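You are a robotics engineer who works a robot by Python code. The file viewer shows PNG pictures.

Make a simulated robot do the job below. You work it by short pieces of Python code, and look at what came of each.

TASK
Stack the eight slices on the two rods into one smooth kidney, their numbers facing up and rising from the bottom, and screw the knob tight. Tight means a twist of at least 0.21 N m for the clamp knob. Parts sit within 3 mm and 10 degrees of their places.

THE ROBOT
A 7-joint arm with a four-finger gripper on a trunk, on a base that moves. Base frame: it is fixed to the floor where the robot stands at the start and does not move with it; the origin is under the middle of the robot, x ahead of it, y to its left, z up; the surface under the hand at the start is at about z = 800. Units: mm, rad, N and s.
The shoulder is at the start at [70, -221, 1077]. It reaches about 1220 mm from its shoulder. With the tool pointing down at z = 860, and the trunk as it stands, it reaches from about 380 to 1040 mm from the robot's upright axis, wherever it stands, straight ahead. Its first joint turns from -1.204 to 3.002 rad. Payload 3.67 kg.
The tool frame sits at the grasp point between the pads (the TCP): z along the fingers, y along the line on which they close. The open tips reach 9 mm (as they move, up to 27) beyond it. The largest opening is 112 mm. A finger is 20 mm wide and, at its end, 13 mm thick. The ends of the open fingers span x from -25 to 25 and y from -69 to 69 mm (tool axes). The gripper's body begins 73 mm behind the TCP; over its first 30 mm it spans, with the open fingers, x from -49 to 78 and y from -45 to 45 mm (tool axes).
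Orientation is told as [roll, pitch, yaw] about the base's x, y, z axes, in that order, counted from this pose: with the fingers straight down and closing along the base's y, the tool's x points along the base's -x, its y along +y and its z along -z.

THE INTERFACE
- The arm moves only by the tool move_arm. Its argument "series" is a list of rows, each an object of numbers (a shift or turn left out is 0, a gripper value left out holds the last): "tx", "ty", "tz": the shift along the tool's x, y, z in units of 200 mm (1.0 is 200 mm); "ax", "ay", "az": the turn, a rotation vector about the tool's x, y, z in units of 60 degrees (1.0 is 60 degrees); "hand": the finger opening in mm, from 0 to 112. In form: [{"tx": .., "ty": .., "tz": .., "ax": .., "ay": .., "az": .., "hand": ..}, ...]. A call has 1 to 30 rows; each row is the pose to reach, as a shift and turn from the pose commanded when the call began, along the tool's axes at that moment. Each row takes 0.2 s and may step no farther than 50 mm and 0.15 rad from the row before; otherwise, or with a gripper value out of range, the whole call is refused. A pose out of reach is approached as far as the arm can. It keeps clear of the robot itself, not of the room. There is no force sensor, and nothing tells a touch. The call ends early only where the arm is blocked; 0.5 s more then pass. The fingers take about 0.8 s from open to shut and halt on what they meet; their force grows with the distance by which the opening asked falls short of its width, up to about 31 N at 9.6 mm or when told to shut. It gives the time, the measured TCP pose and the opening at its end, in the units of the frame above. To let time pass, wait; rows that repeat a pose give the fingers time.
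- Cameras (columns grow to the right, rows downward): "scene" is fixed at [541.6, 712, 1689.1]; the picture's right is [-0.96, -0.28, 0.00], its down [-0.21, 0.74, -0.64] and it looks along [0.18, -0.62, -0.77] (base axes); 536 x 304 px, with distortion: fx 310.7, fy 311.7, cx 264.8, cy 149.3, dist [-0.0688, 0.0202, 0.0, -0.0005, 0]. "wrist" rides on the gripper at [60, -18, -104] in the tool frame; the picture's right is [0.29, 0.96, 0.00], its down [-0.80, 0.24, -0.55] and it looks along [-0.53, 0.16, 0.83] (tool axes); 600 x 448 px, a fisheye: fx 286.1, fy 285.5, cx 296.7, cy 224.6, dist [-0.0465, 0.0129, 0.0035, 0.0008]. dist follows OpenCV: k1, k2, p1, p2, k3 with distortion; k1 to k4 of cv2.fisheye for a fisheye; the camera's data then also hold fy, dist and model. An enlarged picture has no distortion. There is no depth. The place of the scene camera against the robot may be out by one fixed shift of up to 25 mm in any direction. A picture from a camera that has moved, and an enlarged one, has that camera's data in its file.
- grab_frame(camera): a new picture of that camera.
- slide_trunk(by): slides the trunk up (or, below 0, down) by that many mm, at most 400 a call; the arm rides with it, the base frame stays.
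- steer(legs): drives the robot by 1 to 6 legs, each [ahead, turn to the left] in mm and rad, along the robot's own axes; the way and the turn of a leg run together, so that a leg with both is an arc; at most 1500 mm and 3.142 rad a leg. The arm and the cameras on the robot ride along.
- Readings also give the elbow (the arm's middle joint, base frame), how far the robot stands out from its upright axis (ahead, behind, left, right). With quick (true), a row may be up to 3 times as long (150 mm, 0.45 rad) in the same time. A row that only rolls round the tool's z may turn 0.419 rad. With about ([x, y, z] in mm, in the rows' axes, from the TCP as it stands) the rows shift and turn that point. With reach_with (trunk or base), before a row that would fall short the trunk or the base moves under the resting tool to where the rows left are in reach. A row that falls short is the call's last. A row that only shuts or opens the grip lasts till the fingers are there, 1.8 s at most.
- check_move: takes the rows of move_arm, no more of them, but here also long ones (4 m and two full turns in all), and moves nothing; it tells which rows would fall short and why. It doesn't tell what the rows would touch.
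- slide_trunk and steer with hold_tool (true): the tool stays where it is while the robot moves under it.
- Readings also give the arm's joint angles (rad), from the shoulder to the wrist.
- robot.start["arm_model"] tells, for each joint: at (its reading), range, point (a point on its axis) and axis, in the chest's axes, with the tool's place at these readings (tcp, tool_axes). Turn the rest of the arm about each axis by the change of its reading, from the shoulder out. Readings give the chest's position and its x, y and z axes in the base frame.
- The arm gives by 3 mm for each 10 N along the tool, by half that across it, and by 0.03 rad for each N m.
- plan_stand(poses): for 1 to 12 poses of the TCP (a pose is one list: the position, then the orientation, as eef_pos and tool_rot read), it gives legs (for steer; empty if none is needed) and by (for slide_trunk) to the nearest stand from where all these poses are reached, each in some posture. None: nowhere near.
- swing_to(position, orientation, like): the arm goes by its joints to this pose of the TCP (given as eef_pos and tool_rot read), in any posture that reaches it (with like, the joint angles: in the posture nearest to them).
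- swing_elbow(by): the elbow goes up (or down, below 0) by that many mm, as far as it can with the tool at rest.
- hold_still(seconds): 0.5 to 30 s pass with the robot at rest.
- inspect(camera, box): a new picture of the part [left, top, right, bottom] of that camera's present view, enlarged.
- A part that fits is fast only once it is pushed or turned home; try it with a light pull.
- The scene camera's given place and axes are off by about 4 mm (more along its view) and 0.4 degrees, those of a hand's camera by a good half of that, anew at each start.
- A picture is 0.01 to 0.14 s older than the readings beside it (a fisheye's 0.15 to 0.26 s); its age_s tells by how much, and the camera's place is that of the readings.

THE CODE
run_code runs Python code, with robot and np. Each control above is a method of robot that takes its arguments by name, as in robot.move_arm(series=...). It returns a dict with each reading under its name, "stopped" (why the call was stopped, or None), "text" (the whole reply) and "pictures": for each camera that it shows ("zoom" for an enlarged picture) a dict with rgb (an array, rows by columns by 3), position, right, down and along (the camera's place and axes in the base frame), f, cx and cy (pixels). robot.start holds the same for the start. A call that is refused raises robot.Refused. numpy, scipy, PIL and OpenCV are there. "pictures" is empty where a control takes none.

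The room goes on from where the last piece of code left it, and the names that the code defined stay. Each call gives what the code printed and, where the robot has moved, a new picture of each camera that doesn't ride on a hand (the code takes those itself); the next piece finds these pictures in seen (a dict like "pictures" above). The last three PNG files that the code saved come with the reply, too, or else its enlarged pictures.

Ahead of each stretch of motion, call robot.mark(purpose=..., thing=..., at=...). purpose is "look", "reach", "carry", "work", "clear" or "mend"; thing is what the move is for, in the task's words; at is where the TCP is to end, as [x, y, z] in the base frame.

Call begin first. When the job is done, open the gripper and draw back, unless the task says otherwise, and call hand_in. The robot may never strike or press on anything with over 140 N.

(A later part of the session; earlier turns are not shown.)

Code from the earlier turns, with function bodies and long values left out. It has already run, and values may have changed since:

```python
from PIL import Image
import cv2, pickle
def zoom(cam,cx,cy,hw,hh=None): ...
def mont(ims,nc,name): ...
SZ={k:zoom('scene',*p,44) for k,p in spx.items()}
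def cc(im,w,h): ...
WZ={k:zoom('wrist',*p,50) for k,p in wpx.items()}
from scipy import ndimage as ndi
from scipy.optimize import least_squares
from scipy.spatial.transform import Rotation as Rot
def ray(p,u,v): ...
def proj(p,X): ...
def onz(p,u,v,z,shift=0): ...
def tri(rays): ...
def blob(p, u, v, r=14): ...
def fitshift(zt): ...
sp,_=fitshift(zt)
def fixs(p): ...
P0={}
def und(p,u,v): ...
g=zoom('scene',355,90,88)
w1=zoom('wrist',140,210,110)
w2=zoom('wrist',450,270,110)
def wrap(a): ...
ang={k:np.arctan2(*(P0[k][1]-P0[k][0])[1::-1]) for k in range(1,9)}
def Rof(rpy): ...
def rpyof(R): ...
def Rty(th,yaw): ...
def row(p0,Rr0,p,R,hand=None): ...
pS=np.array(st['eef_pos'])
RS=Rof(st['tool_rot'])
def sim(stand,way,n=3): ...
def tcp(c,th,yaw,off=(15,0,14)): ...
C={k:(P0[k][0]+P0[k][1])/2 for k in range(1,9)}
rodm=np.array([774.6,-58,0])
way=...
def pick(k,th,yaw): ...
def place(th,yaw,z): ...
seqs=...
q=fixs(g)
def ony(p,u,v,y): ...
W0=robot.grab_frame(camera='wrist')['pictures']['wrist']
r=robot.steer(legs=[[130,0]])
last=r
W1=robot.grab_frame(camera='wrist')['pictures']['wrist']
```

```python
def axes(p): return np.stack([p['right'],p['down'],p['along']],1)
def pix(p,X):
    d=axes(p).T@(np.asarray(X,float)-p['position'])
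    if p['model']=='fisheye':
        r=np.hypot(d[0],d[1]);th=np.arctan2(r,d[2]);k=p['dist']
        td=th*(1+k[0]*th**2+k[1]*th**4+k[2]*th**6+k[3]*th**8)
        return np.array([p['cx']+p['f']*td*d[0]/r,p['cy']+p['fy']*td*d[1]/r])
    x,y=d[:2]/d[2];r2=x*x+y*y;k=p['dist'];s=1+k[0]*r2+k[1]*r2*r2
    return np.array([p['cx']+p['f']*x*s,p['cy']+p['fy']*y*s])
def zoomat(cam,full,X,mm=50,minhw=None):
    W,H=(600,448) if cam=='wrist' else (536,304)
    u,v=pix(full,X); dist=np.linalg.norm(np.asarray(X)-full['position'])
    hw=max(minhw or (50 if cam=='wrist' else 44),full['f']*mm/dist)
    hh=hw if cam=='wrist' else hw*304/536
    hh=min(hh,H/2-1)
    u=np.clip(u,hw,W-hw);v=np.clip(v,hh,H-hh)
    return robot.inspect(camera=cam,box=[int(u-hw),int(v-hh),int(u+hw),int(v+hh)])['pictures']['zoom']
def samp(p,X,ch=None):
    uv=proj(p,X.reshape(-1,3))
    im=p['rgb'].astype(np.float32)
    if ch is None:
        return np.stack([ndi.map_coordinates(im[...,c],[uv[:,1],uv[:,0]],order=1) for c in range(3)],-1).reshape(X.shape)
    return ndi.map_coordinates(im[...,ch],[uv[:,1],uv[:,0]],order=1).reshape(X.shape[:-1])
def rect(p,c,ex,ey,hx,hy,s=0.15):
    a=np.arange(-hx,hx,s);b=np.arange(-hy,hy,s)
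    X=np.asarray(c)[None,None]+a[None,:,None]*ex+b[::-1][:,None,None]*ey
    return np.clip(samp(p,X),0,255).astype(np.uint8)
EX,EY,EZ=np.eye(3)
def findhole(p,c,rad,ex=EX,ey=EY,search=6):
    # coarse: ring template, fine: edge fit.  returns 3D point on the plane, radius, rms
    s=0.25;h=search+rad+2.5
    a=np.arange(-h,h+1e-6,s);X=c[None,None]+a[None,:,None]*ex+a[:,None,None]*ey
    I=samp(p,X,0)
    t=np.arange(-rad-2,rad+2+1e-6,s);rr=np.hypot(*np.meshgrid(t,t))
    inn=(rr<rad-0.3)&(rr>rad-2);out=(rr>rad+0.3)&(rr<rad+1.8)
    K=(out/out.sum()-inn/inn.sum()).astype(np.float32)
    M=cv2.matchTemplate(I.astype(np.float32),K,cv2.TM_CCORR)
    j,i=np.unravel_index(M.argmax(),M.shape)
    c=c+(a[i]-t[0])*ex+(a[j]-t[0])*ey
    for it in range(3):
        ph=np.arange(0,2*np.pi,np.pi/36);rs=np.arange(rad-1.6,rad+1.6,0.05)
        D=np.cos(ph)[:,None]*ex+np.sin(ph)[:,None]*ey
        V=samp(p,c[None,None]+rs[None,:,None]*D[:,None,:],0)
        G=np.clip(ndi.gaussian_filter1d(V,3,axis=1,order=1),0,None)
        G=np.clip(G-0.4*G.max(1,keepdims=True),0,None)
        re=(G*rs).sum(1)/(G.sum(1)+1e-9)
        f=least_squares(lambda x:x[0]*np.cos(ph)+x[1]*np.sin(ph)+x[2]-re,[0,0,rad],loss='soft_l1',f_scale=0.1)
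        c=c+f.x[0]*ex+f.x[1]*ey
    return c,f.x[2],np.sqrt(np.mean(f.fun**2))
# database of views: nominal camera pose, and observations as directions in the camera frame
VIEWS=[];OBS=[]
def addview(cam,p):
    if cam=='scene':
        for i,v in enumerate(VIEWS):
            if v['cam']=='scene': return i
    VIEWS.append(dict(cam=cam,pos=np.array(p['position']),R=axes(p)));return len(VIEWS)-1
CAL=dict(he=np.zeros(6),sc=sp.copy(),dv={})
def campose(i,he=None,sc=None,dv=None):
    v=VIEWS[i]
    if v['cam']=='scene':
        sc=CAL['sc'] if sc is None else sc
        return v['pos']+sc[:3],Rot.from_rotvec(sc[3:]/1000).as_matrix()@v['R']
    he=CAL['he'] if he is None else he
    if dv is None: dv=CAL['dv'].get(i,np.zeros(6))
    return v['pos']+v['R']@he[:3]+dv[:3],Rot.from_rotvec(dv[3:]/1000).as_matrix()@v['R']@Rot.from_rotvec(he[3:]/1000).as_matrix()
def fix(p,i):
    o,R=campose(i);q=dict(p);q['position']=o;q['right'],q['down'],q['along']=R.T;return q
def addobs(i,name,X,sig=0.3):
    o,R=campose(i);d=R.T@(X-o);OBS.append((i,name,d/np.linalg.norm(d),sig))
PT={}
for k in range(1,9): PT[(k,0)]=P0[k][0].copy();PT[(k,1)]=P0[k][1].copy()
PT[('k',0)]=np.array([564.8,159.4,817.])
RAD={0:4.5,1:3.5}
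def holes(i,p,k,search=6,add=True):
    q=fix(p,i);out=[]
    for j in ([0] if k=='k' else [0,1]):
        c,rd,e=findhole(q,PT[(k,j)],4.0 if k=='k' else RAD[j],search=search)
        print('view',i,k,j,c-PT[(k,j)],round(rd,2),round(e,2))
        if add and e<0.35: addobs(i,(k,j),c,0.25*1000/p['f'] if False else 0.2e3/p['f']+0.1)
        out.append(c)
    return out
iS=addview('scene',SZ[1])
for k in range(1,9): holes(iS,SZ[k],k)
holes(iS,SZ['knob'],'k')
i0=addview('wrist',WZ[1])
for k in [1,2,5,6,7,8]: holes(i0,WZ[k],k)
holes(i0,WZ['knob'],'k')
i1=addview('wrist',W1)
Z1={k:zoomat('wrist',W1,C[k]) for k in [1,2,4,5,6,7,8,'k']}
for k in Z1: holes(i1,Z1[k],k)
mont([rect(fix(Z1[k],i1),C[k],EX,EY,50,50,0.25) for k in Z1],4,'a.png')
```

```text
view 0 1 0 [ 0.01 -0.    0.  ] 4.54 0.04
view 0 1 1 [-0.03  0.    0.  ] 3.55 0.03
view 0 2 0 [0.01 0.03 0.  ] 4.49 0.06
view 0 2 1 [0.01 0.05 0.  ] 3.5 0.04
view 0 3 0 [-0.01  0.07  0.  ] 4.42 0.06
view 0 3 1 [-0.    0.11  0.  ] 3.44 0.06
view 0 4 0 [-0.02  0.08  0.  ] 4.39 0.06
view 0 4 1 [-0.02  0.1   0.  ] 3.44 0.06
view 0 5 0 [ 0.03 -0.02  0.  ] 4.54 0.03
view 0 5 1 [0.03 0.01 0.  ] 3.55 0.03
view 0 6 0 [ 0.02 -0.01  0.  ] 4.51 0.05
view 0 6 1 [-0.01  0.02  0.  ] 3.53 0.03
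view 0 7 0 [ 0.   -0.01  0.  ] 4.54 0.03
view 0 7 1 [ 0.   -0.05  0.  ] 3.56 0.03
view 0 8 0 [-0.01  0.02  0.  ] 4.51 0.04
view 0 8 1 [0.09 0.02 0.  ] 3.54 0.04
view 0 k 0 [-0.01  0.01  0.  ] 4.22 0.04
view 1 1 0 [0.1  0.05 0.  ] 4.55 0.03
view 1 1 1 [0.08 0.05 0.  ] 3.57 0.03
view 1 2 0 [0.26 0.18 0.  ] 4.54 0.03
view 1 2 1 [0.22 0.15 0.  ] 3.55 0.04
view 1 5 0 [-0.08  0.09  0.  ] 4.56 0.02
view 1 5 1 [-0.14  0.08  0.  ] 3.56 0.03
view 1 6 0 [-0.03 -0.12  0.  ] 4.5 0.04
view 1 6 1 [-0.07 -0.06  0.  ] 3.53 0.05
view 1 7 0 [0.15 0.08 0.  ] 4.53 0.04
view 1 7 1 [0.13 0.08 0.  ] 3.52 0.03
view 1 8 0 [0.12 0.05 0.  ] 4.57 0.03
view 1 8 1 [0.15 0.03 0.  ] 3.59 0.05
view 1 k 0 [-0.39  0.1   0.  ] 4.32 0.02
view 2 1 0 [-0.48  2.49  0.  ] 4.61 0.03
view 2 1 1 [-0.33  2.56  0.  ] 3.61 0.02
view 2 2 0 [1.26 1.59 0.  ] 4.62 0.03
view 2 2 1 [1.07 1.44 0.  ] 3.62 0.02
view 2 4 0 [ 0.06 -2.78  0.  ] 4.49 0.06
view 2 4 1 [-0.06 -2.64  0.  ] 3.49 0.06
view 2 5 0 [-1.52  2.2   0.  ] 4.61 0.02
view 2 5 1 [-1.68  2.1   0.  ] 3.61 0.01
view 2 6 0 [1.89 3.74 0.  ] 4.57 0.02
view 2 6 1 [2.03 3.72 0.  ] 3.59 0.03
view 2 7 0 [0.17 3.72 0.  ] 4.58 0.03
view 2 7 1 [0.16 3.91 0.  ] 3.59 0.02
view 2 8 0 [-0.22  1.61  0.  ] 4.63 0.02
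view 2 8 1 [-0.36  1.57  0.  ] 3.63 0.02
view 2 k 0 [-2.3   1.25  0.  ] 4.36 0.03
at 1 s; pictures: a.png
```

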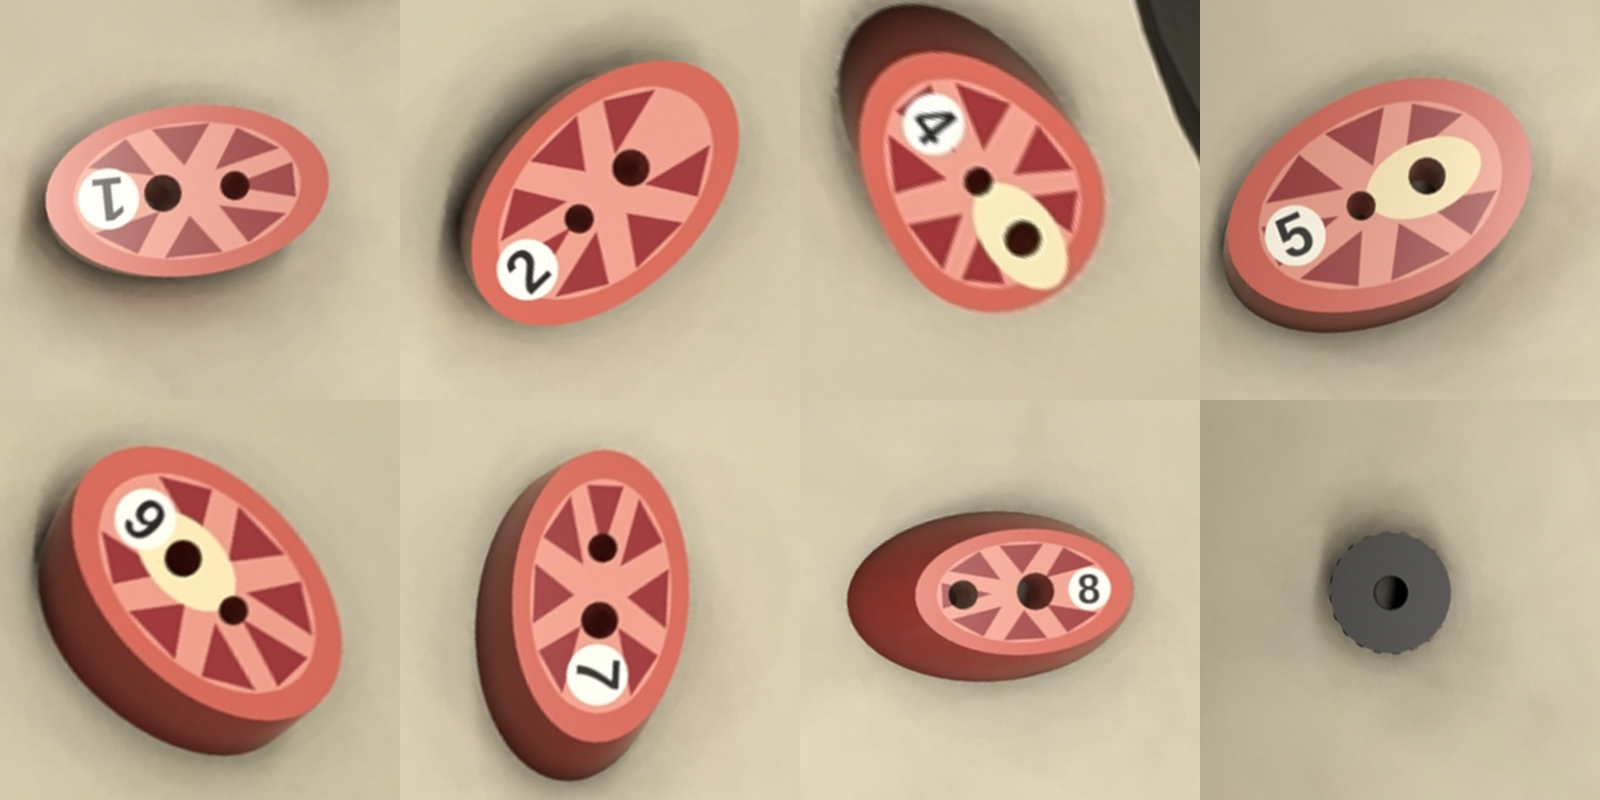

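```python
np.set_printoptions(precision=4)
print(W1['position'],W1['along'],W1['right'])
for k in Z1: print(k,Z1[k]['position'],Z1[k]['along'],Z1[k]['age_s'],Z1[k]['f'])
r=robot.grab_frame(camera='wrist');W1b=r['pictures']['wrist'];print(r['text'],r.keys(),W1b['position'],W1b['along'])
z=zoomat('wrist',W1b,C[7]);print(z['position'],z['along'])
holes(i1,z,7,add=False)
for k in WZ: print(k,WZ[k]['position'],WZ[k]['along'])
print(robot.check_move(series=[dict(tx=0)])['text'])
np.set_printoptions(precision=2)
```

```text
[ 575.9  162.  1315.6] [ 0.5301  0.1611 -0.8325] [-0.2892  0.9573  0.0011]
1 [ 575.9  162.  1315.6] [ 0.5301  0.1611 -0.8325] 0.253 1521.3
2 [ 575.9  162.  1315.6] [ 0.5301  0.1611 -0.8325] 0.253 1590.8
4 [ 575.9  162.  1315.6] [ 0.5301  0.1611 -0.8325] 0.253 587.9
5 [ 575.9  162.  1315.6] [ 0.5301  0.1611 -0.8325] 0.253 1223.4
6 [ 575.9  162.  1315.6] [ 0.5301  0.1611 -0.8325] 0.253 1602.8
7 [ 575.9  162.  1315.6] [ 0.5301  0.1611 -0.8325] 0.253 1430.0
8 [ 575.9  162.  1315.6] [ 0.5301  0.1611 -0.8325] 0.253 1524.9
k [ 575.9  162.  1315.6] [ 0.5301  0.1611 -0.8325] 0.253 1037.9
taken dict_keys(['stopped', 'text', 'taken', 'pictures']) [ 575.9  162.  1315.6] [ 0.5301  0.1611 -0.8325]
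[ 575.9  162.  1315.6] [ 0.5301  0.1611 -0.8325]
view 2 7 0 [0.1679 3.7228 0.    ] 4.58 0.03
view 2 7 1 [0.1586 3.9065 0.    ] 3.59 0.02
1 [ 446.8  161.9 1314.9] [ 0.5301  0.1591 -0.8329]
2 [ 446.8  161.9 1314.9] [ 0.5301  0.1591 -0.8329]
5 [ 446.8  161.9 1314.9] [ 0.5301  0.1591 -0.8329]
6 [ 446.8  161.9 1314.9] [ 0.5301  0.1591 -0.8329]
7 [ 446.8  161.9 1314.9] [ 0.5301  0.1591 -0.8329]
8 [ 446.8  161.9 1314.9] [ 0.5301  0.1591 -0.8329]
knob [ 446.8  161.9 1314.9] [ 0.5301  0.1591 -0.8329]
base [ 446.8  161.9 1314.9] [ 0.5301  0.1591 -0.8329]
every row is in reach
at 1 s; pictures: scene, 101_zoom.png
```

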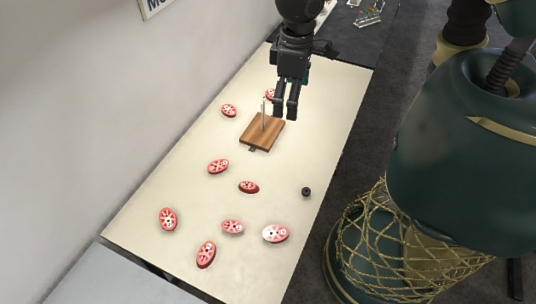

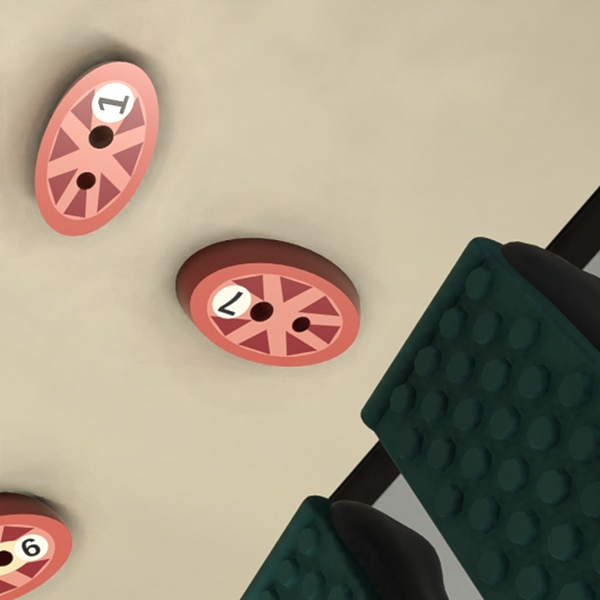

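```python
FREE={('k',0):np.array([564.8,159.4,817.])}   # free points
SL={k:np.r_[C[k][:2],ang[k]] for k in range(1,9)}
G=dict(zt=817.,sp=18.)
def slicepts(s,zt,spc):
    e=np.array([np.cos(s[2]),np.sin(s[2]),0]);c=np.array([s[0],s[1],zt]);return c-e*spc/2,c+e*spc/2
def bundle(sp_=1.0,sr_=1.5,verbose=True):
    wv=[i for i,v in enumerate(VIEWS) if v['cam']=='wrist'];fk=list(FREE)
    x0=np.r_[CAL['he'],CAL['sc'],G['zt'],G['sp'],np.concatenate([SL[k] for k in range(1,9)]),np.concatenate([FREE[k] for k in fk]),np.concatenate([CAL['dv'].get(i,np.zeros(6)) for i in wv])]
    def unpack(x):
        he,sc,zt,spc=x[:6],x[6:12],x[12],x[13];sl={k:x[14+3*(k-1):17+3*(k-1)] for k in range(1,9)};o=38
        fr={k:x[o+3*n:o+3*n+3] for n,k in enumerate(fk)};o+=3*len(fk)
        dv={i:x[o+6*n:o+6*n+6] for n,i in enumerate(wv)}
        pts=dict(fr)
        for k in sl: pts[(k,0)],pts[(k,1)]=slicepts(sl[k],zt,spc)
        return he,sc,zt,spc,sl,fr,dv,pts
    def res(x):
        he,sc,zt,spc,sl,fr,dv,pts=unpack(x)
        cp={i:campose(i,he,sc,dv.get(i)) for i in range(len(VIEWS))}
        r=[]
        for i,name,d,sig in OBS:
            o,R=cp[i];e=R.T@(pts[name]-o);e/=np.linalg.norm(e);r.append((e-d)*1000/sig)
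        return np.r_[np.concatenate(r),he[:3]/1.8,he[3:]/3,sc[:3]/15,sc[3:]/6,(spc-18)/0.05,(zt-816)/5,np.concatenate([np.r_[dv[i][:3]/sp_,dv[i][3:]/sr_] for i in wv])]
    s=least_squares(res,x0,x_scale='jac')
    he,sc,zt,spc,sl,fr,dv,pts=unpack(s.x)
    CAL.update(he=he,sc=sc,dv=dv);G.update(zt=zt,sp=spc);SL.update(sl);FREE.update(fr);PT.update(pts)
    sd=np.sqrt(np.diag(np.linalg.pinv(s.jac.T@s.jac)))
    if verbose:
        n=len(OBS);e=np.linalg.norm(s.fun[:3*n].reshape(n,3),axis=1)
        print('cost',round(s.cost,1),'rms',e.std().round(2),'max',e.max().round(2),OBS[e.argmax()][:2]);print('he',he,sd[:6]);print('sc',sc,sd[6:12]);print('zt',round(zt,2),sd[12].round(2),'sp',round(spc,3))
        for i in wv[-6:]: print(' dv',i,dv[i])
        for k in fr: print(' ',k,fr[k])
bundle();bundle(5,5)
```

```text
cost 14.0 rms 0.23 max 1.02 (2, (1, 1))
he [ 0.   -0.11  0.13 -0.22  1.65  2.23] [1.79 1.76 1.73 1.55 1.88 2.3 ]
sc [  1.18  -0.63 -15.86   3.69   2.84   4.43] [2.85 2.82 2.83 1.39 1.64 2.75]
zt 819.06 2.41 sp 17.979
 dv 1 [-1.79  0.13  1.2   1.11 -2.1   0.73]
 dv 2 [ 1.78 -0.12 -1.25 -0.47  2.24 -0.97]
  ('k', 0) [562.98 161.5  819.9 ]
cost 4.7 rms 0.18 max 0.83 (2, (1, 1))
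he [-0.02  0.   -0.04  0.43  0.71  1.46] [1.79 1.77 1.75 2.37 2.48 2.62]
sc [  1.06   1.4  -15.21   3.24   2.65   3.4 ] [4.5  4.38 3.93 1.45 1.65 3.64]
zt 817.39 3.31 sp 18.005
 dv 1 [-2.66  0.22  1.16  2.33 -2.16 -0.4 ]
 dv 2 [ 2.54 -0.38 -0.86  1.05  4.43 -1.86]
  ('k', 0) [562.47 161.36 818.1 ]
at 1 s; pictures: none, as the robot has not moved
```

```python
bundle(1.5,3,verbose=False)
def sframe(k):
    s=SL[k];ex=np.array([np.cos(s[2]),np.sin(s[2]),0]);return np.array([s[0],s[1],G['zt']]),ex,np.cross(EZ,ex)
def grid(im,hx,hy,s,step=10):
    im=im.copy()
    for a in np.arange(-40,41,step):
        u=int(round((a+hx)/s));v=int(round((hy-a)/s))
        if 0<=u<im.shape[1]: im[::4,u]=[0,0,255] if a else [0,255,0]
        if 0<=v<im.shape[0]: im[v,::4]=[0,0,255] if a else [0,255,0]
    return im
ims=[]
for k in range(1,9):
    c,ex,ey=sframe(k)
    ims.append(grid(rect(fix(SZ[k],iS),c,ex,ey,55,40,0.2),55,40,0.2))
mont(ims,3,'a.png')
# finger linkage in tool frame from nominal wrist camera
camT=dict(position=np.array([60.,-18,-104]))
RT=RS.T@axes(W0); print(RT, RS.T@(W0['position']-pS))
def toolray(p,u,v):
    d=np.array([(u-p['cx'])/p['f'],(v-p['cy'])/p['f'],1]);return RT@d
def onx(p,u,v,x):
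    d=toolray(p,u,v);o=camT['position'];return o+d*(x-o[0])/d[0]
for nm,p,uv in [('Lbase',w1,(473,473)),('Lmid',w1,(281,211)),('Ltip',w1,(487,171)),('Rbase',w2,(245,400)),('Rmid',w2,(292,246)),('Rtip',w2,(144,132)),('Lpadtop',w1,(378,232)),('Rpadtop',w2,(246,232))]:
    print(nm,onx(p,*uv,25))
for nm,p,uv,x in [('Ltip5',w1,(483,243),5),('Ltip-5',w1,(479,277),-5),('Ltip-25',w1,(476,329),-25),('Rtip5',w2,(111,183),5),('Rtip-5',w2,(94,208),-5),('Rtip-25',w2,(68,246),-25)]: print(nm,onx(p,*uv,x))
```

```text
[[ 0.29 -0.8  -0.53]
 [ 0.96  0.24  0.16]
 [-0.   -0.55  0.83]] [  59.78  -18.36 -103.98]
Lbase [ 25.   -25.83 -78.27]
Lmid [ 25.   -66.5  -40.93]
Ltip [ 25.   -52.32   2.51]
Rbase [ 25.    29.29 -78.21]
Rmid [ 25.    68.39 -40.43]
Rtip [25.   54.19  2.1 ]
Lpadtop [ 25.   -54.01 -39.62]
Rpadtop [ 25.    57.81 -39.64]
Ltip5 [  5.   -53.28   5.99]
Ltip-5 [ -5.   -53.54   5.35]
Ltip-25 [-25.   -54.52   8.59]
Rtip5 [ 5.   56.64  5.76]
Rtip-5 [-5.   55.84  5.  ]
Rtip-25 [-25.    57.48   8.24]
at 1 s; pictures: a.png
```

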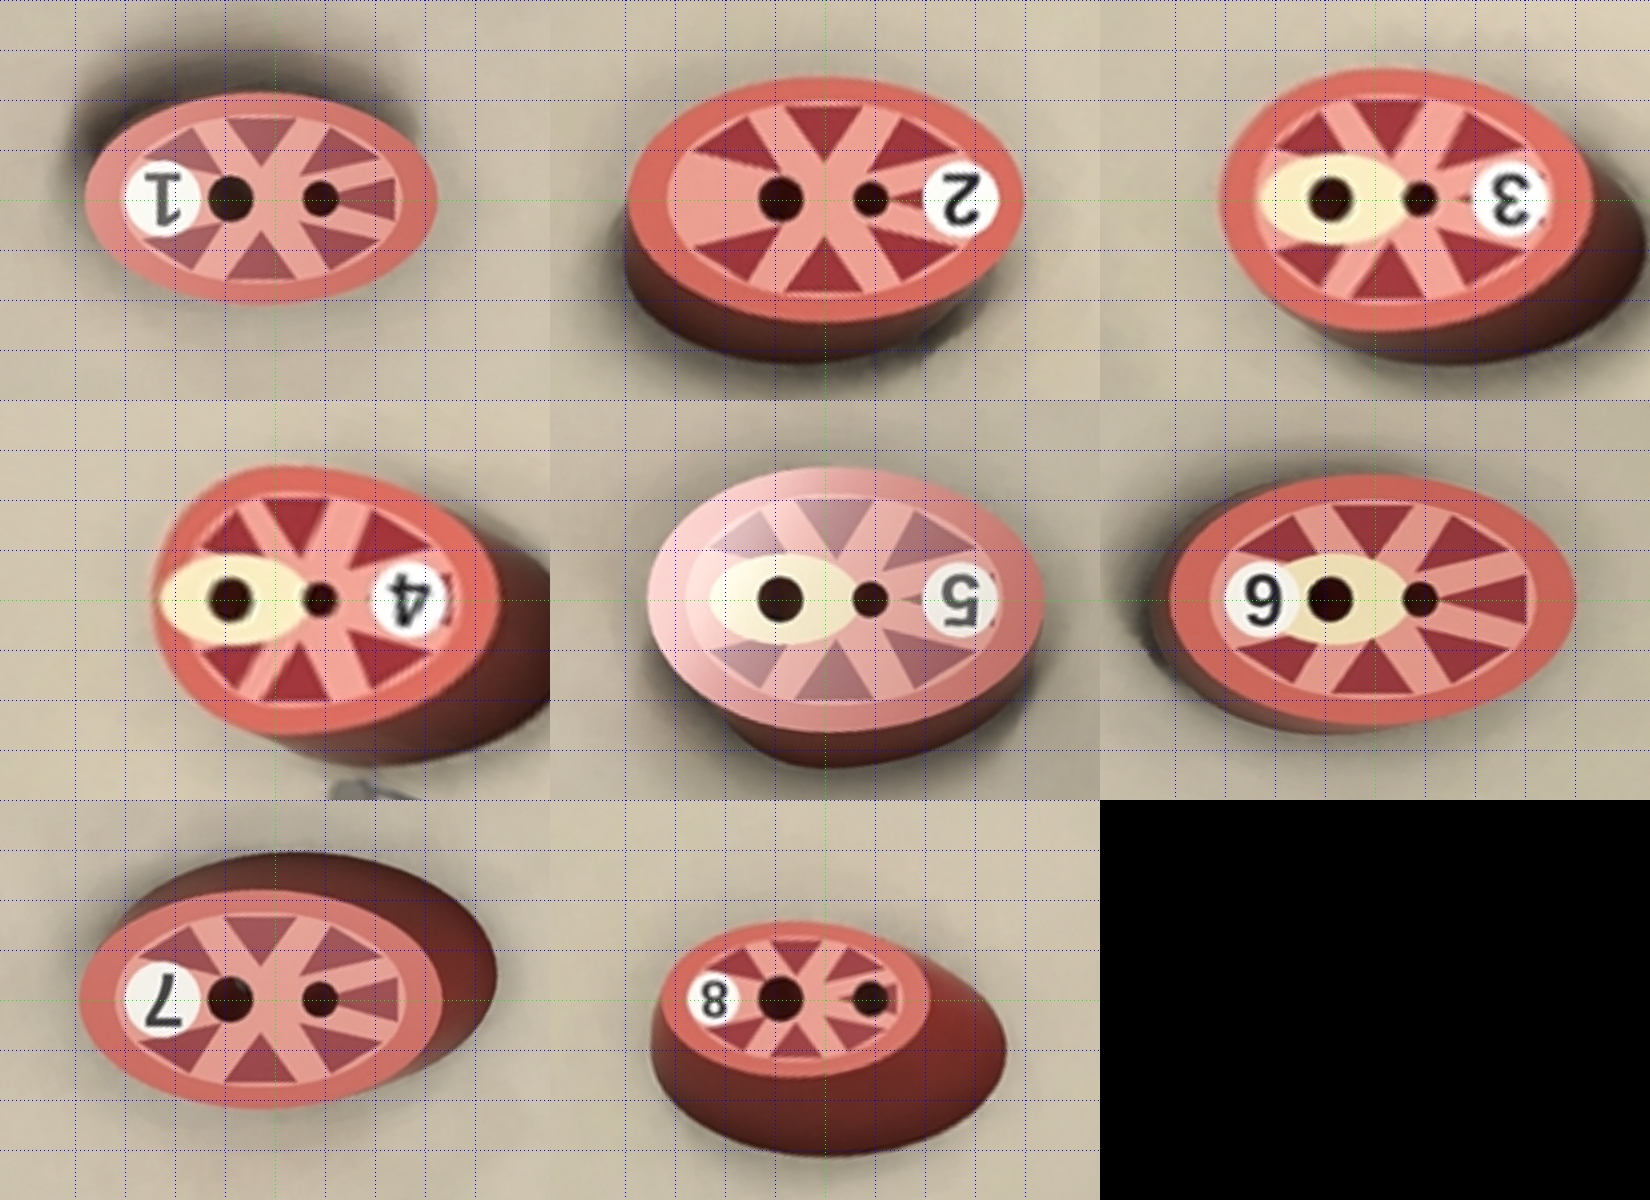

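```python
al=np.array([-0.5301,0.15903,0.8329]);al/=np.linalg.norm(al);ri=np.array([18,60,0.]);ri/=np.linalg.norm(ri)
RT=np.stack([ri,np.cross(al,ri),al],1);PTC=np.array([60.,-18,-104])
def toolpose(i):
    v=VIEWS[i];dv=CAL['dv'].get(i,np.zeros(6))
    R=Rot.from_rotvec(dv[3:]/1000).as_matrix()@v['R']@RT.T
    return v['pos']+dv[:3]-R@PTC,R
def tipz(w): return 27-55+np.sqrt(55**2-(w/2-16)**2)
def sstep(s,a=0,b=1):
    t=np.clip((s-a)/(b-a),0,1);return t*t*(3-2*t)
def bez(P,s):
    P=[np.array(p,float) for p in P]
    while len(P)>1: P=[a*(1-s)+b*s for a,b in zip(P[:-1],P[1:])]
    return P[0]
def timepath(f,vmax=44,wmax=0.135,ramp=2.5,vfun=None):
    # f(s)->(p,R,hand); returns poses for rows with soft start and stop
    ss=np.linspace(0,1,401);Q=[f(s) for s in ss]
    d=[max(np.linalg.norm(b[0]-a[0])/(vfun(s) if vfun else vmax),Rot.from_matrix(a[1].T@b[1]).magnitude()/wmax,1e-9) for a,b,s in zip(Q[:-1],Q[1:],ss)]
    L=np.r_[0,np.cumsum(d)];n=max(2,int(np.ceil(L[-1]+min(ramp,np.sqrt(L[-1]*ramp)))))
    t=np.linspace(0,n,2001);v=np.minimum(1,np.minimum(t,n-t)/ramp);u=np.r_[0,np.cumsum((v[1:]+v[:-1])/2)];u*=L[-1]/u[-1]
    return [f(np.interp(np.interp(j,t,u),L,ss)) for j in range(1,n+1)]
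CMD=dict(p=np.array([636.3,180.3,1211.3]),R=Rof([0,0,0]))
LOG=[]
def go(poses,check=True,dry=False):
    global last
    rows=[row(CMD['p'],CMD['R'],*q) for q in poses]
    assert len(rows)<=30,len(rows)
    if check or dry:
        t=robot.check_move(series=rows)['text']
        if dry: print(len(rows),t);return
        assert 'every row' in t,t
    last=robot.move_arm(series=rows)
    CMD['p'],CMD['R']=np.array(poses[-1][0],float),poses[-1][1]
    e=np.array(last['eef_pos'])-CMD['p'];er=Rot.from_matrix(Rof(last['tool_rot'])@CMD['R'].T).as_rotvec()*1000
    print(len(rows),'rows t',last['time_s'],'stopped',last['stopped'],'pos',last['eef_pos'],'err',e,'rot err',er,'w',last['width'],'q',last['joint angles'],'trunk',last['trunk travel left (down, up)'])
    if last['stopped']: print(last['text'])
    LOG.append((CMD['p'].copy(),CMD['R'].copy(),last))
    return last
def tyof(R):
    e=np.degrees(rpyof(R));return e
def blend(Ra,Rb,s,yawturn=None):
    ea,eb=rpyof(Ra),rpyof(Rb);d=eb-ea;d[2]=wrap(d[2]) if yawturn is None else wrap(d[2]-np.radians(yawturn))+np.radians(yawturn)
    return Rof(ea+d*s)
WID={1:42.4,2:49.4,3:52.6,4:54,5:53,6:50,7:46,8:40}
XW={1:-2.7,2:0,3:1.5,4:3,5:2,6:0,7:-1.5,8:-3.5}
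TH=16.
def grasp(k,th,flip,clear=2.0,xp=None):
    c,ex,ey=sframe(k);yaw=np.degrees(SL[k][2])+(180 if flip else 0);R=Rty(th,yaw)
    if xp is None: xp=15 if th>25 else 0
    t=np.radians(th);z=tipz(WID[k]-2)-(TH-clear-(25-xp)*np.sin(t))/np.cos(t)
    return c+ex*XW[k]-R@np.array([xp,0,z]),R
pg,Rg=grasp(1,45,False);print(pg,tyof(Rg))
pre=pg+np.array([0,0,30])-Rg[:,2]*25
p0,Ra=CMD['p'].copy(),CMD['R'].copy()
f=lambda s:(bez([p0,p0+(pre-p0)*[0.5,0.6,0.3],pre+[-25,-3,70],pre],s),blend(Ra,Rg,sstep(s,0,0.9)),112+(60-112)*sstep(s,0.1,0.8))
robot.mark(purpose='reach',thing='slice 1',at=[float(x) for x in pg])
go(timepath(f))
def snap():
    p=robot.grab_frame(camera='wrist')['pictures']['wrist'];i=addview('wrist',p);VIEWS[i]['cmd']=(CMD['p'].copy(),CMD['R'].copy());return i,p
i2,W2=snap();Image.fromarray(W2['rgb']).save('w.png')
```

```text
[747.99 343.63 840.85] [  0.   -45.     5.85]
12 rows t 5.1 stopped None pos [731.5, 342.7, 888.7] err [1.1  0.87 0.17] rot err [-0.14  1.39  0.92] w 60.4 q [2.183, -0.276, 1.079, 1.838, -1.909, -1.136, 2.155] trunk [-525.0, 315.0]
at 5 s; pictures: scene, w.png
```

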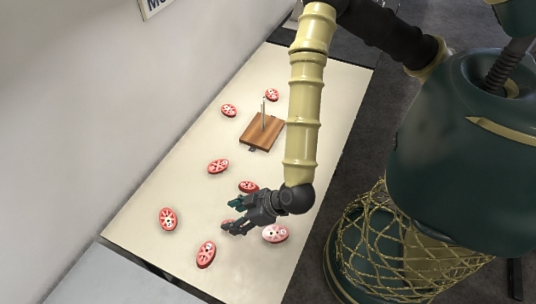

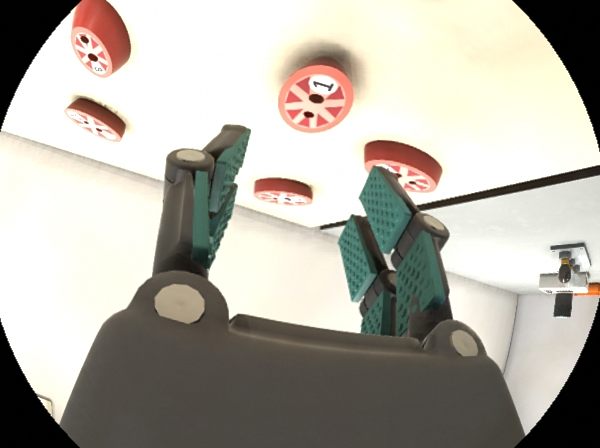

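```python
C={k:sframe(k)[0] for k in range(1,9)}
Z2={k:zoomat('wrist',W2,C[k]) for k in [1,2,6,7,8]}
for k in [1,2,8,6]: holes(i2,Z2[k],k,search=10)
bundle(1.0,2)
mont([Z2[k]['rgb'] for k in Z2],3,'a.png')
p,R=toolpose(i2);print(p-CMD['p'],Rot.from_matrix(R@CMD['R'].T).as_rotvec()*1000)
```

```text
view 3 1 0 [0.92 0.03 0.  ] 4.56 0.02
view 3 1 1 [0.77 0.06 0.  ] 3.57 0.02
view 3 2 0 [-0.88  2.76  0.  ] 4.41 0.12
view 3 2 1 [-0.73  2.97  0.  ] 3.43 0.08
view 3 8 0 [0.68 1.86 0.  ] 4.46 0.06
view 3 8 1 [0.93 1.87 0.  ] 3.52 0.06
view 3 6 0 [0.07 0.61 0.  ] 4.49 0.06
view 3 6 1 [-0.03  0.7   0.  ] 3.53 0.07
cost 15.3 rms 0.22 max 0.81 (2, (1, 1))
he [-0.19  1.48 -0.05  0.57  1.43  0.23] [1.76 1.34 1.37 1.34 1.75 1.63]
sc [  1.53   0.56 -14.73   3.2    2.62   6.36] [2.33 2.35 2.13 1.31 1.6  2.14]
zt 818.95 1.6 sp 17.992
 dv 1 [-1.7  -0.14  1.    2.11 -2.61  0.99]
 dv 2 [ 2.28 -0.12 -1.32  0.43  2.07 -0.67]
 dv 3 [-0.59  0.26  0.27 -1.51  0.8  -1.48]
  ('k', 0) [564.59 161.37 819.83]
[0.76 0.55 0.55] [-1.56  2.89 -0.41]
at 5 s; pictures: a.png
```

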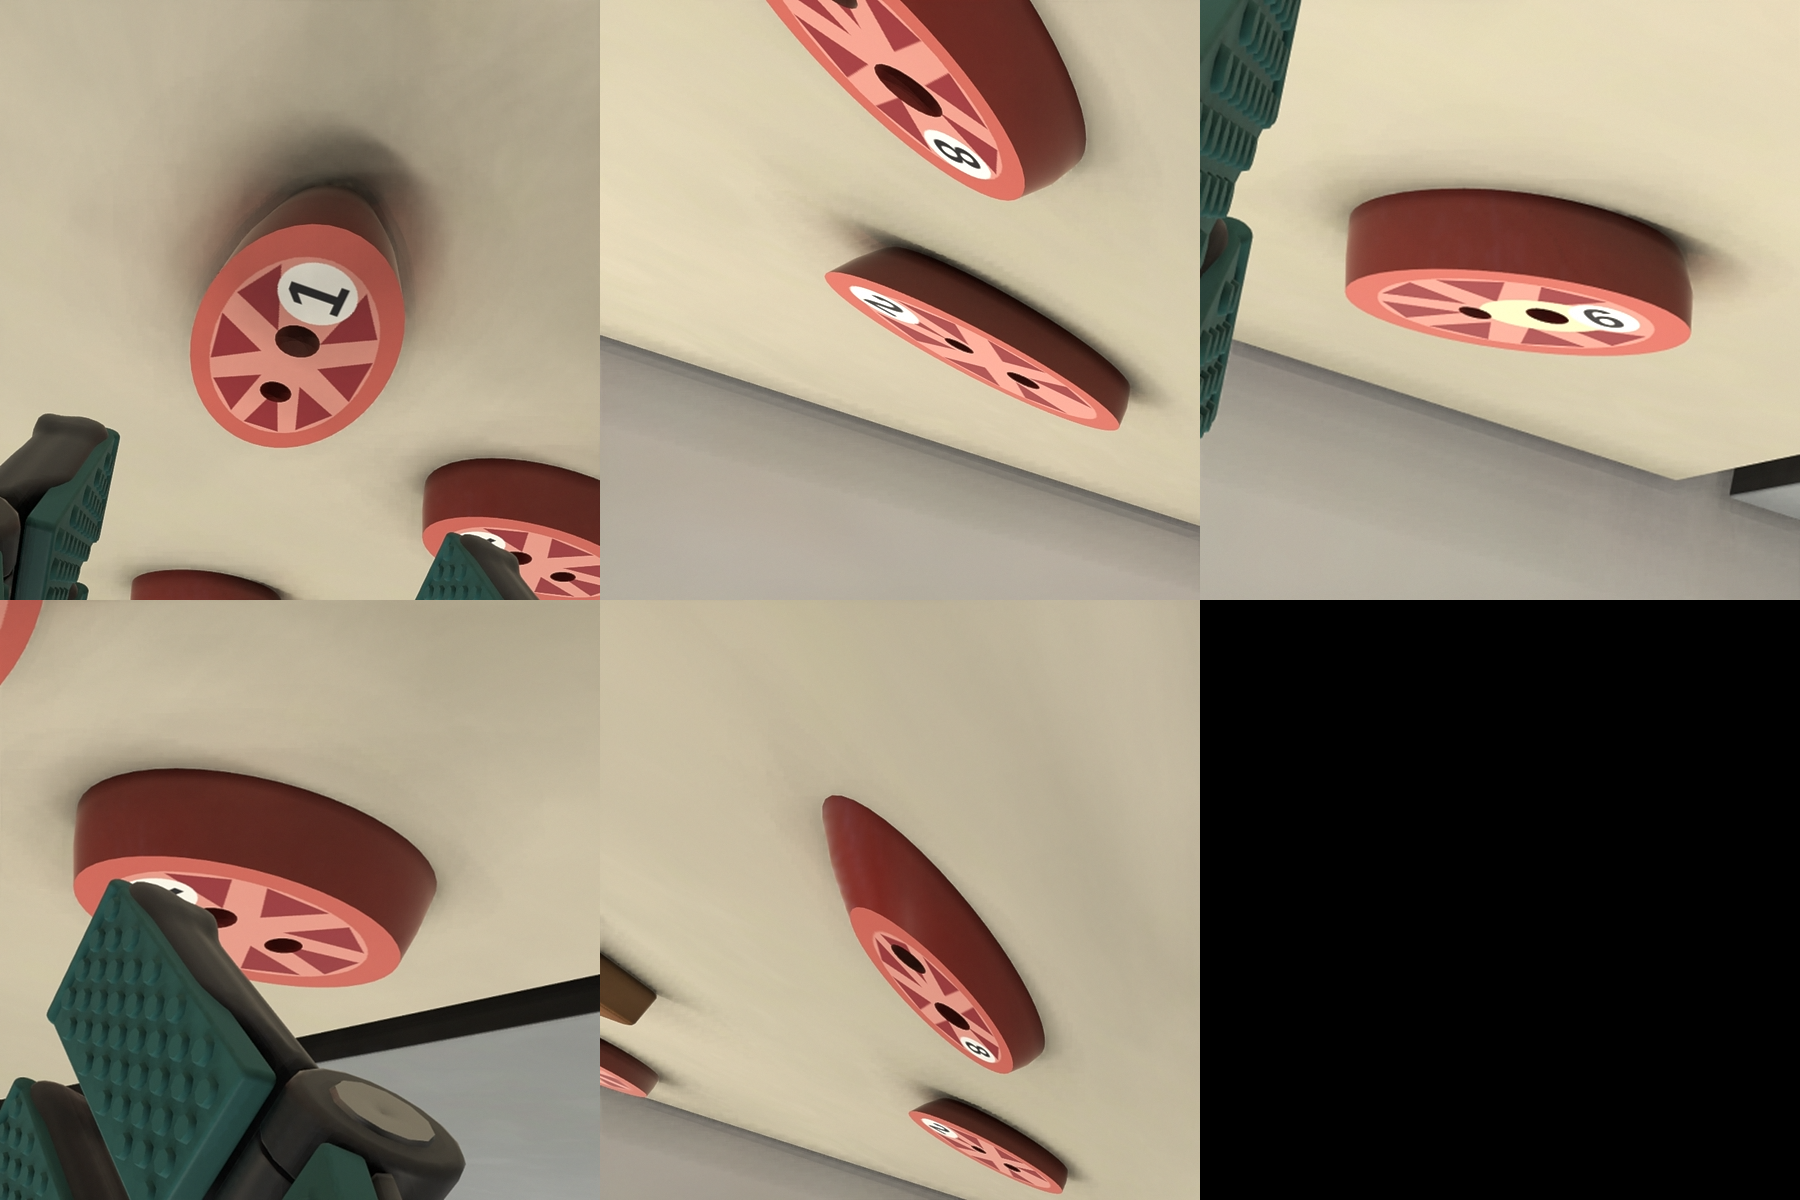

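```python
def draw(p,curves,scale=2,crop=None):
    im=cv2.resize(p['rgb'],None,fx=scale,fy=scale,interpolation=cv2.INTER_CUBIC)
    for X,col in curves:
        uv=(proj(p,np.atleast_2d(X))+0.5)*scale-0.5
        for u,v in uv:
            if abs(u)<1e4 and abs(v)<1e4: cv2.circle(im,(int(round(u*16)),int(round(v*16))),16,col,-1,cv2.LINE_AA,4)
    return im
def ell(c,ex,ey,x0,x1,w,n=90):
    t=np.linspace(0,2*np.pi,n,endpoint=False);return c+np.outer((x0+x1)/2+(x1-x0)/2*np.cos(t),ex)+np.outer(w/2*np.sin(t),ey)
ims=[]
c,ex,ey=sframe(7);q=fix(Z2[7],i2)
ims.append(draw(q,[(ell(c,ex,ey,-39,33.5,44),(0,255,0)),(ell(c-16*EZ,ex,ey,-41,40.5,50),(0,255,255)),(ell(c-18*EZ,ex,ey,-41,40.5,50),(0,0,255))],1.5))
c,ex,ey=sframe(8);q=fix(Z2[8],i2)
ims.append(draw(q,[(ell(c,ex,ey,-33,21,31.4),(0,255,0)),(ell(c-16*EZ,ex,ey,-39,33.5,44),(0,255,255)),(ell(c-18*EZ,ex,ey,-39,33.5,44),(0,0,255))],1.5))
p,R=toolpose(i2)
def padcurves(p,R,w):
    out=[]
    for sy in (-1,1):
        for xa,xb in((5,25),(-25,-5)):
            z1=tipz(w);pts=[[x,sy*w/2,z1] for x in np.linspace(xa,xb,11)]+[[x,sy*w/2,z] for x in (xa,xb) for z in np.linspace(z1-40,z1,21)]
            out.append((p+np.array(pts)@R.T,(255,255,0)))
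    return out
ZL=zoomat('wrist',W2,p+R@[5,-30,10],30);ZR=zoomat('wrist',W2,p+R@[5,30,10],30)
for z in (ZL,ZR): ims.append(draw(fix(z,i2),padcurves(p,R,60.2),1.5))
mont(ims,2,'a.png')
```

```text
at 5 s; pictures: a.png
```

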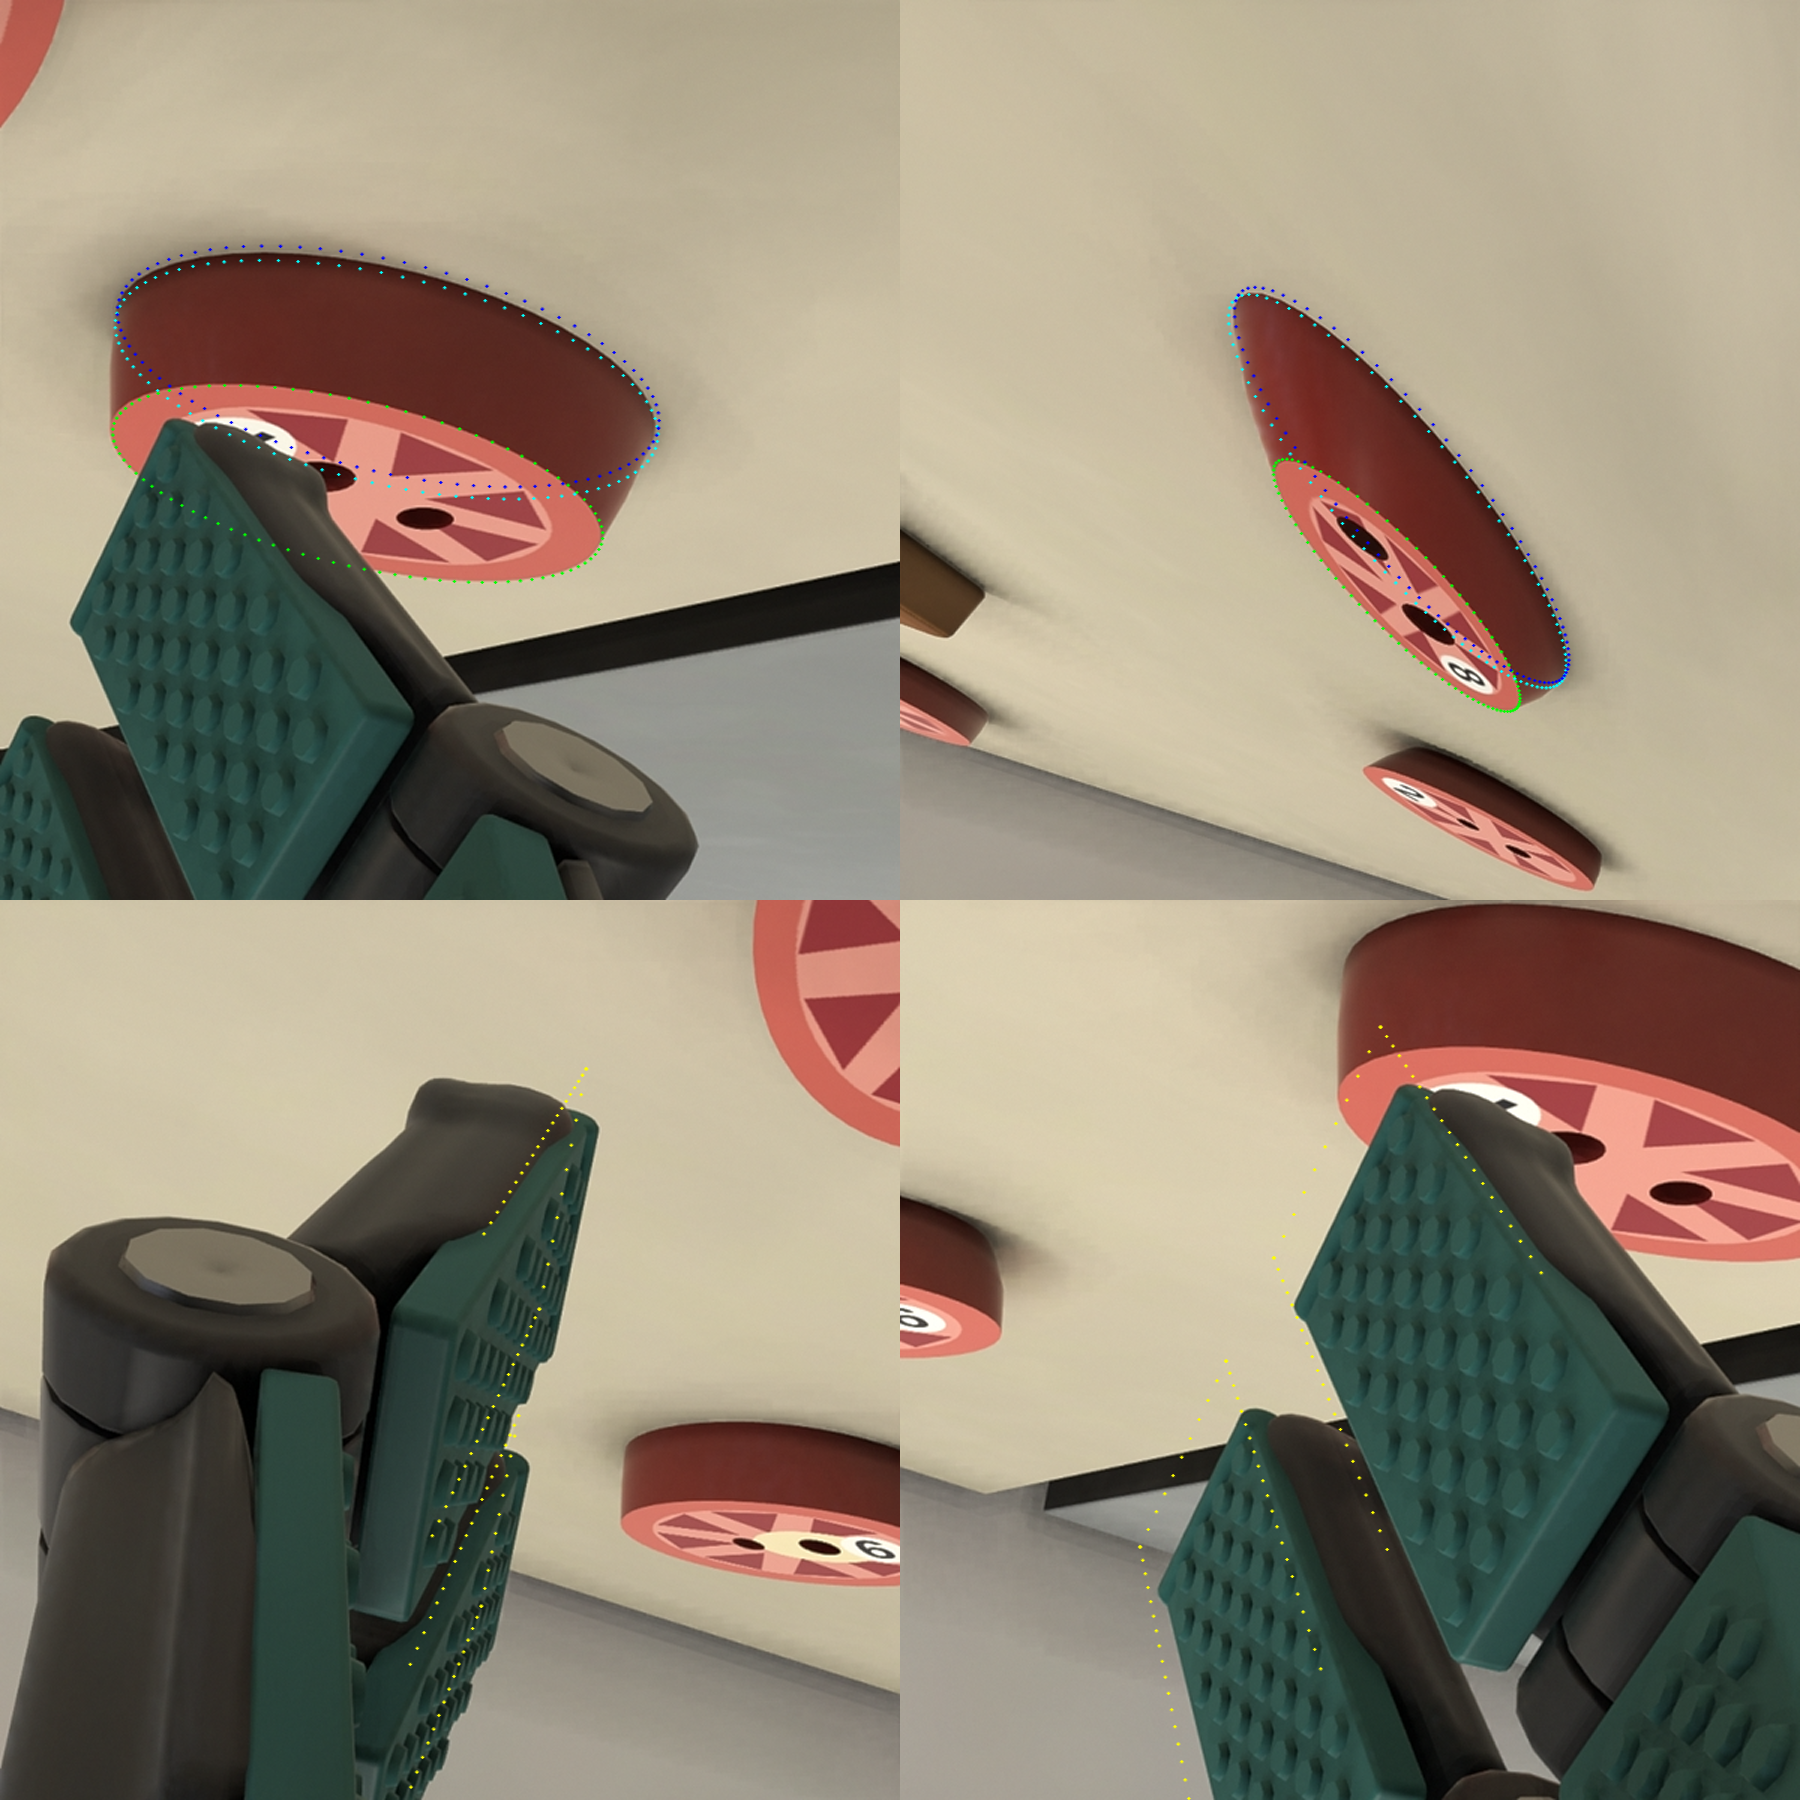

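```python
TH=17.
def camdir(p,u,v):
    d=np.array([(u-p['cx'])/p['f'],(v-p['cy'])/p['f'],1]);return d/np.linalg.norm(d)
FO=[]
for (u,v),sx,o in [((1408,1087),1,1),((1296,1308),1,-1),((1252,1412),-1,-1),((1160,1592),-1,1)]: FO.append((camdir(ZR,(u-900+.5)/1.5-.5,(v-900+.5)/1.5-.5),0,sx,o,1))
for (u,v),sx,o in [((598,1122),1,1),((553,1355),1,-1),((529,1462),-1,-1),((497,1632),-1,1)]: FO.append((camdir(ZL,(u+.5)/1.5-.5,(v-900+.5)/1.5-.5),0,sx,o,-1))
for p_,uv,sx,o,sy in [(w1,(487,171),1,1,-1),(w1,(483,243),1,-1,-1),(w1,(479,277),-1,-1,-1),(w1,(476,329),-1,1,-1),(w2,(144,132),1,1,1),(w2,(111,183),1,-1,1),(w2,(94,208),-1,-1,1),(w2,(68,246),-1,1,1)]: FO.append((camdir(p_,*uv),1,sx,o,sy))
def fres(x):
    he=x[:6];o=PTC+RT@he[:3];R=RT@Rot.from_rotvec(he[3:]/1000).as_matrix();r=[]
    for d,n,sx,oo,sy in FO:
        X=np.array([sx*(x[10]+oo*x[6]),sy*([60.2,112][n]/2+x[7]),x[8+n]]);e=R.T@(X-o);e/=np.linalg.norm(e);r+=list((e-d)*1000/3)
    return np.r_[r,he[:3]/1.8,(he[3:]-CAL['he'][3:])/1.6,(x[10]-15)/0.3,x[7]/0.5]
s=least_squares(fres,[0,0,0,0,0,0,9,0,24,9,15]);sd=np.sqrt(np.diag(np.linalg.inv(s.jac.T@s.jac)))
print(s.x,sd,s.cost,'cam shift in tool',RT@s.x[:3]);print(s.fun[:48].reshape(-1,3)*3)
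```

```text
[-1.59 -1.38 -0.92  0.49  1.41 -1.09  9.51  0.24 22.98  8.38 14.73] [0.26 1.07 1.52 1.58 1.57 1.31 0.14 0.3  2.07 1.95 0.14] 9.439486510009647 cam shift in tool [ 1.13 -2.    0.  ]
[[-3.09  0.75  1.03]
 [ 0.78 -1.31 -0.3 ]
 [-2.89 -0.08  0.56]
 [ 1.38 -2.82 -0.02]
 [-0.2   1.63  0.54]
 [-0.69 -2.12 -0.58]
 [ 0.12 -0.41 -0.03]
 [-2.63  5.5  -0.42]
 [-0.07  0.37  0.11]
 [-0.95 -1.49 -0.74]
 [ 2.14 -1.8   0.68]
 [ 1.05  3.96  0.56]
 [-0.64 -0.81  0.22]
 [ 0.25 -1.71 -0.09]
 [ 2.53 -2.51 -0.8 ]
 [ 2.61  2.6  -1.24]]
at 5 s; pictures: none, as the robot has not moved
```

```python
def fres2(x):
    r=fres(x);return np.r_[r[:48],r[54:],(x[9]-8.7)/0.5,x[:6]/50]
s=least_squares(fres2,s.x,x_scale='jac');cov=np.linalg.inv(s.jac.T@s.jac)
HEP=(s.x[:6].copy(),np.linalg.cholesky(np.linalg.inv(cov[:6,:6])).T)
print(s.x,np.sqrt(np.diag(cov)))
import inspect as _i
def bundle(sp_=1.0,sr_=2.0,verbose=True):
    used={o[0] for o in OBS}
    wv=[i for i,v in enumerate(VIEWS) if v['cam']=='wrist' and i in used];fk=list(FREE)
    x0=np.r_[CAL['he'],CAL['sc'],G['zt'],G['sp'],np.concatenate([SL[k] for k in range(1,9)]),np.concatenate([FREE[k] for k in fk]),np.concatenate([CAL['dv'].get(i,np.zeros(6)) for i in wv])]
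    def unpack(x):
        he,sc,zt,spc=x[:6],x[6:12],x[12],x[13];sl={k:x[14+3*(k-1):17+3*(k-1)] for k in range(1,9)};o=38
        fr={k:x[o+3*n:o+3*n+3] for n,k in enumerate(fk)};o+=3*len(fk)
        dv={i:x[o+6*n:o+6*n+6] for n,i in enumerate(wv)}
        pts=dict(fr)
        for k in sl: pts[(k,0)],pts[(k,1)]=slicepts(sl[k],zt,spc)
        return he,sc,zt,spc,sl,fr,dv,pts
    def res(x):
        he,sc,zt,spc,sl,fr,dv,pts=unpack(x)
        cp={i:campose(i,he,sc,dv.get(i)) for i in used}
        r=[]
        for i,name,d,sig in OBS:
            o,R=cp[i];e=R.T@(pts[name]-o);e/=np.linalg.norm(e);r.append((e-d)*1000/sig)
        return np.r_[np.concatenate(r),HEP[1]@(he-HEP[0]),he[:3]/1.8,he[3:]/3,sc[:3]/15,sc[3:]/6,(spc-18)/0.03,(zt-817)/3,np.concatenate([np.r_[dv[i][:3]/sp_,dv[i][3:]/sr_] for i in wv]),EXTRA(pts)]
    s=least_squares(res,x0,x_scale='jac')
    he,sc,zt,spc,sl,fr,dv,pts=unpack(s.x)
    CAL.update(he=he,sc=sc);CAL['dv'].update(dv);G.update(zt=zt,sp=spc);SL.update(sl);FREE.update(fr);PT.update(pts)
    sd=np.sqrt(np.diag(np.linalg.pinv(s.jac.T@s.jac)))
    for k in range(1,9): C[k]=sframe(k)[0]
    if verbose:
        n=len(OBS);e=np.linalg.norm(s.fun[:3*n].reshape(n,3),axis=1)
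        print('cost',round(s.cost,1),'rms',e.std().round(2),'max',e.max().round(2),OBS[e.argmax()][:2]);print('he',he,sd[:6]);print('sc',sc,sd[6:12]);print('zt',round(zt,2),sd[12].round(2),'sp',round(spc,3))
        for i in wv[-4:]: print(' dv',i,dv[i])
        for k in fr: print(' ',k,fr[k])
EXTRA=lambda pts:np.zeros(0)
bundle()
def tipz(w): return 26.9-70+np.sqrt(70**2-(w/2-9)**2)
print([round(tipz(w),1) for w in (112,70,60,50,40,28)])
p,R=toolpose(i2);print(p-CMD['p'],Rot.from_matrix(R@CMD['R'].T).as_rotvec()*1000)
pg,Rg=grasp(1,45,False);print(pg,tyof(Rg),C[1])
```

```text
[ -0.56  -4.83  -0.71 -24.31  -5.43  -7.49   9.58   0.1   22.71   8.7   14.83] [ 1.84  1.76  0.99 13.13 12.2   3.51  0.14  0.33  0.77  0.5   0.15]
cost 20.9 rms 0.24 max 0.86 (2, (1, 0))
he [-1.59 -1.4  -0.98  0.58  1.52 -0.92] [0.26 0.34 0.78 1.32 1.6  1.29]
sc [ -0.84  -0.67 -15.23   2.94   2.35   7.05] [1.88 1.4  1.91 1.29 1.59 1.86]
zt 817.0 1.02 sp 18.006
 dv 1 [-1.38 -0.27  0.83  2.25 -2.67  0.53]
 dv 2 [ 2.79 -0.16 -1.49  0.53  1.88 -1.12]
 dv 3 [-1.4   0.43  0.73 -0.63  0.88 -1.26]
  ('k', 0) [562.85 158.92 817.91]
[np.float64(8.8), np.float64(21.9), np.float64(23.7), np.float64(25.0), np.float64(26.0), np.float64(26.7)]
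[-0.06  0.78  1.03] [-0.68  2.97 -0.18]
[749.61 342.09 838.06] [  0.   -45.     5.98] [752.14 342.36 817.  ]
at 5 s; pictures: none, as the robot has not moved
```

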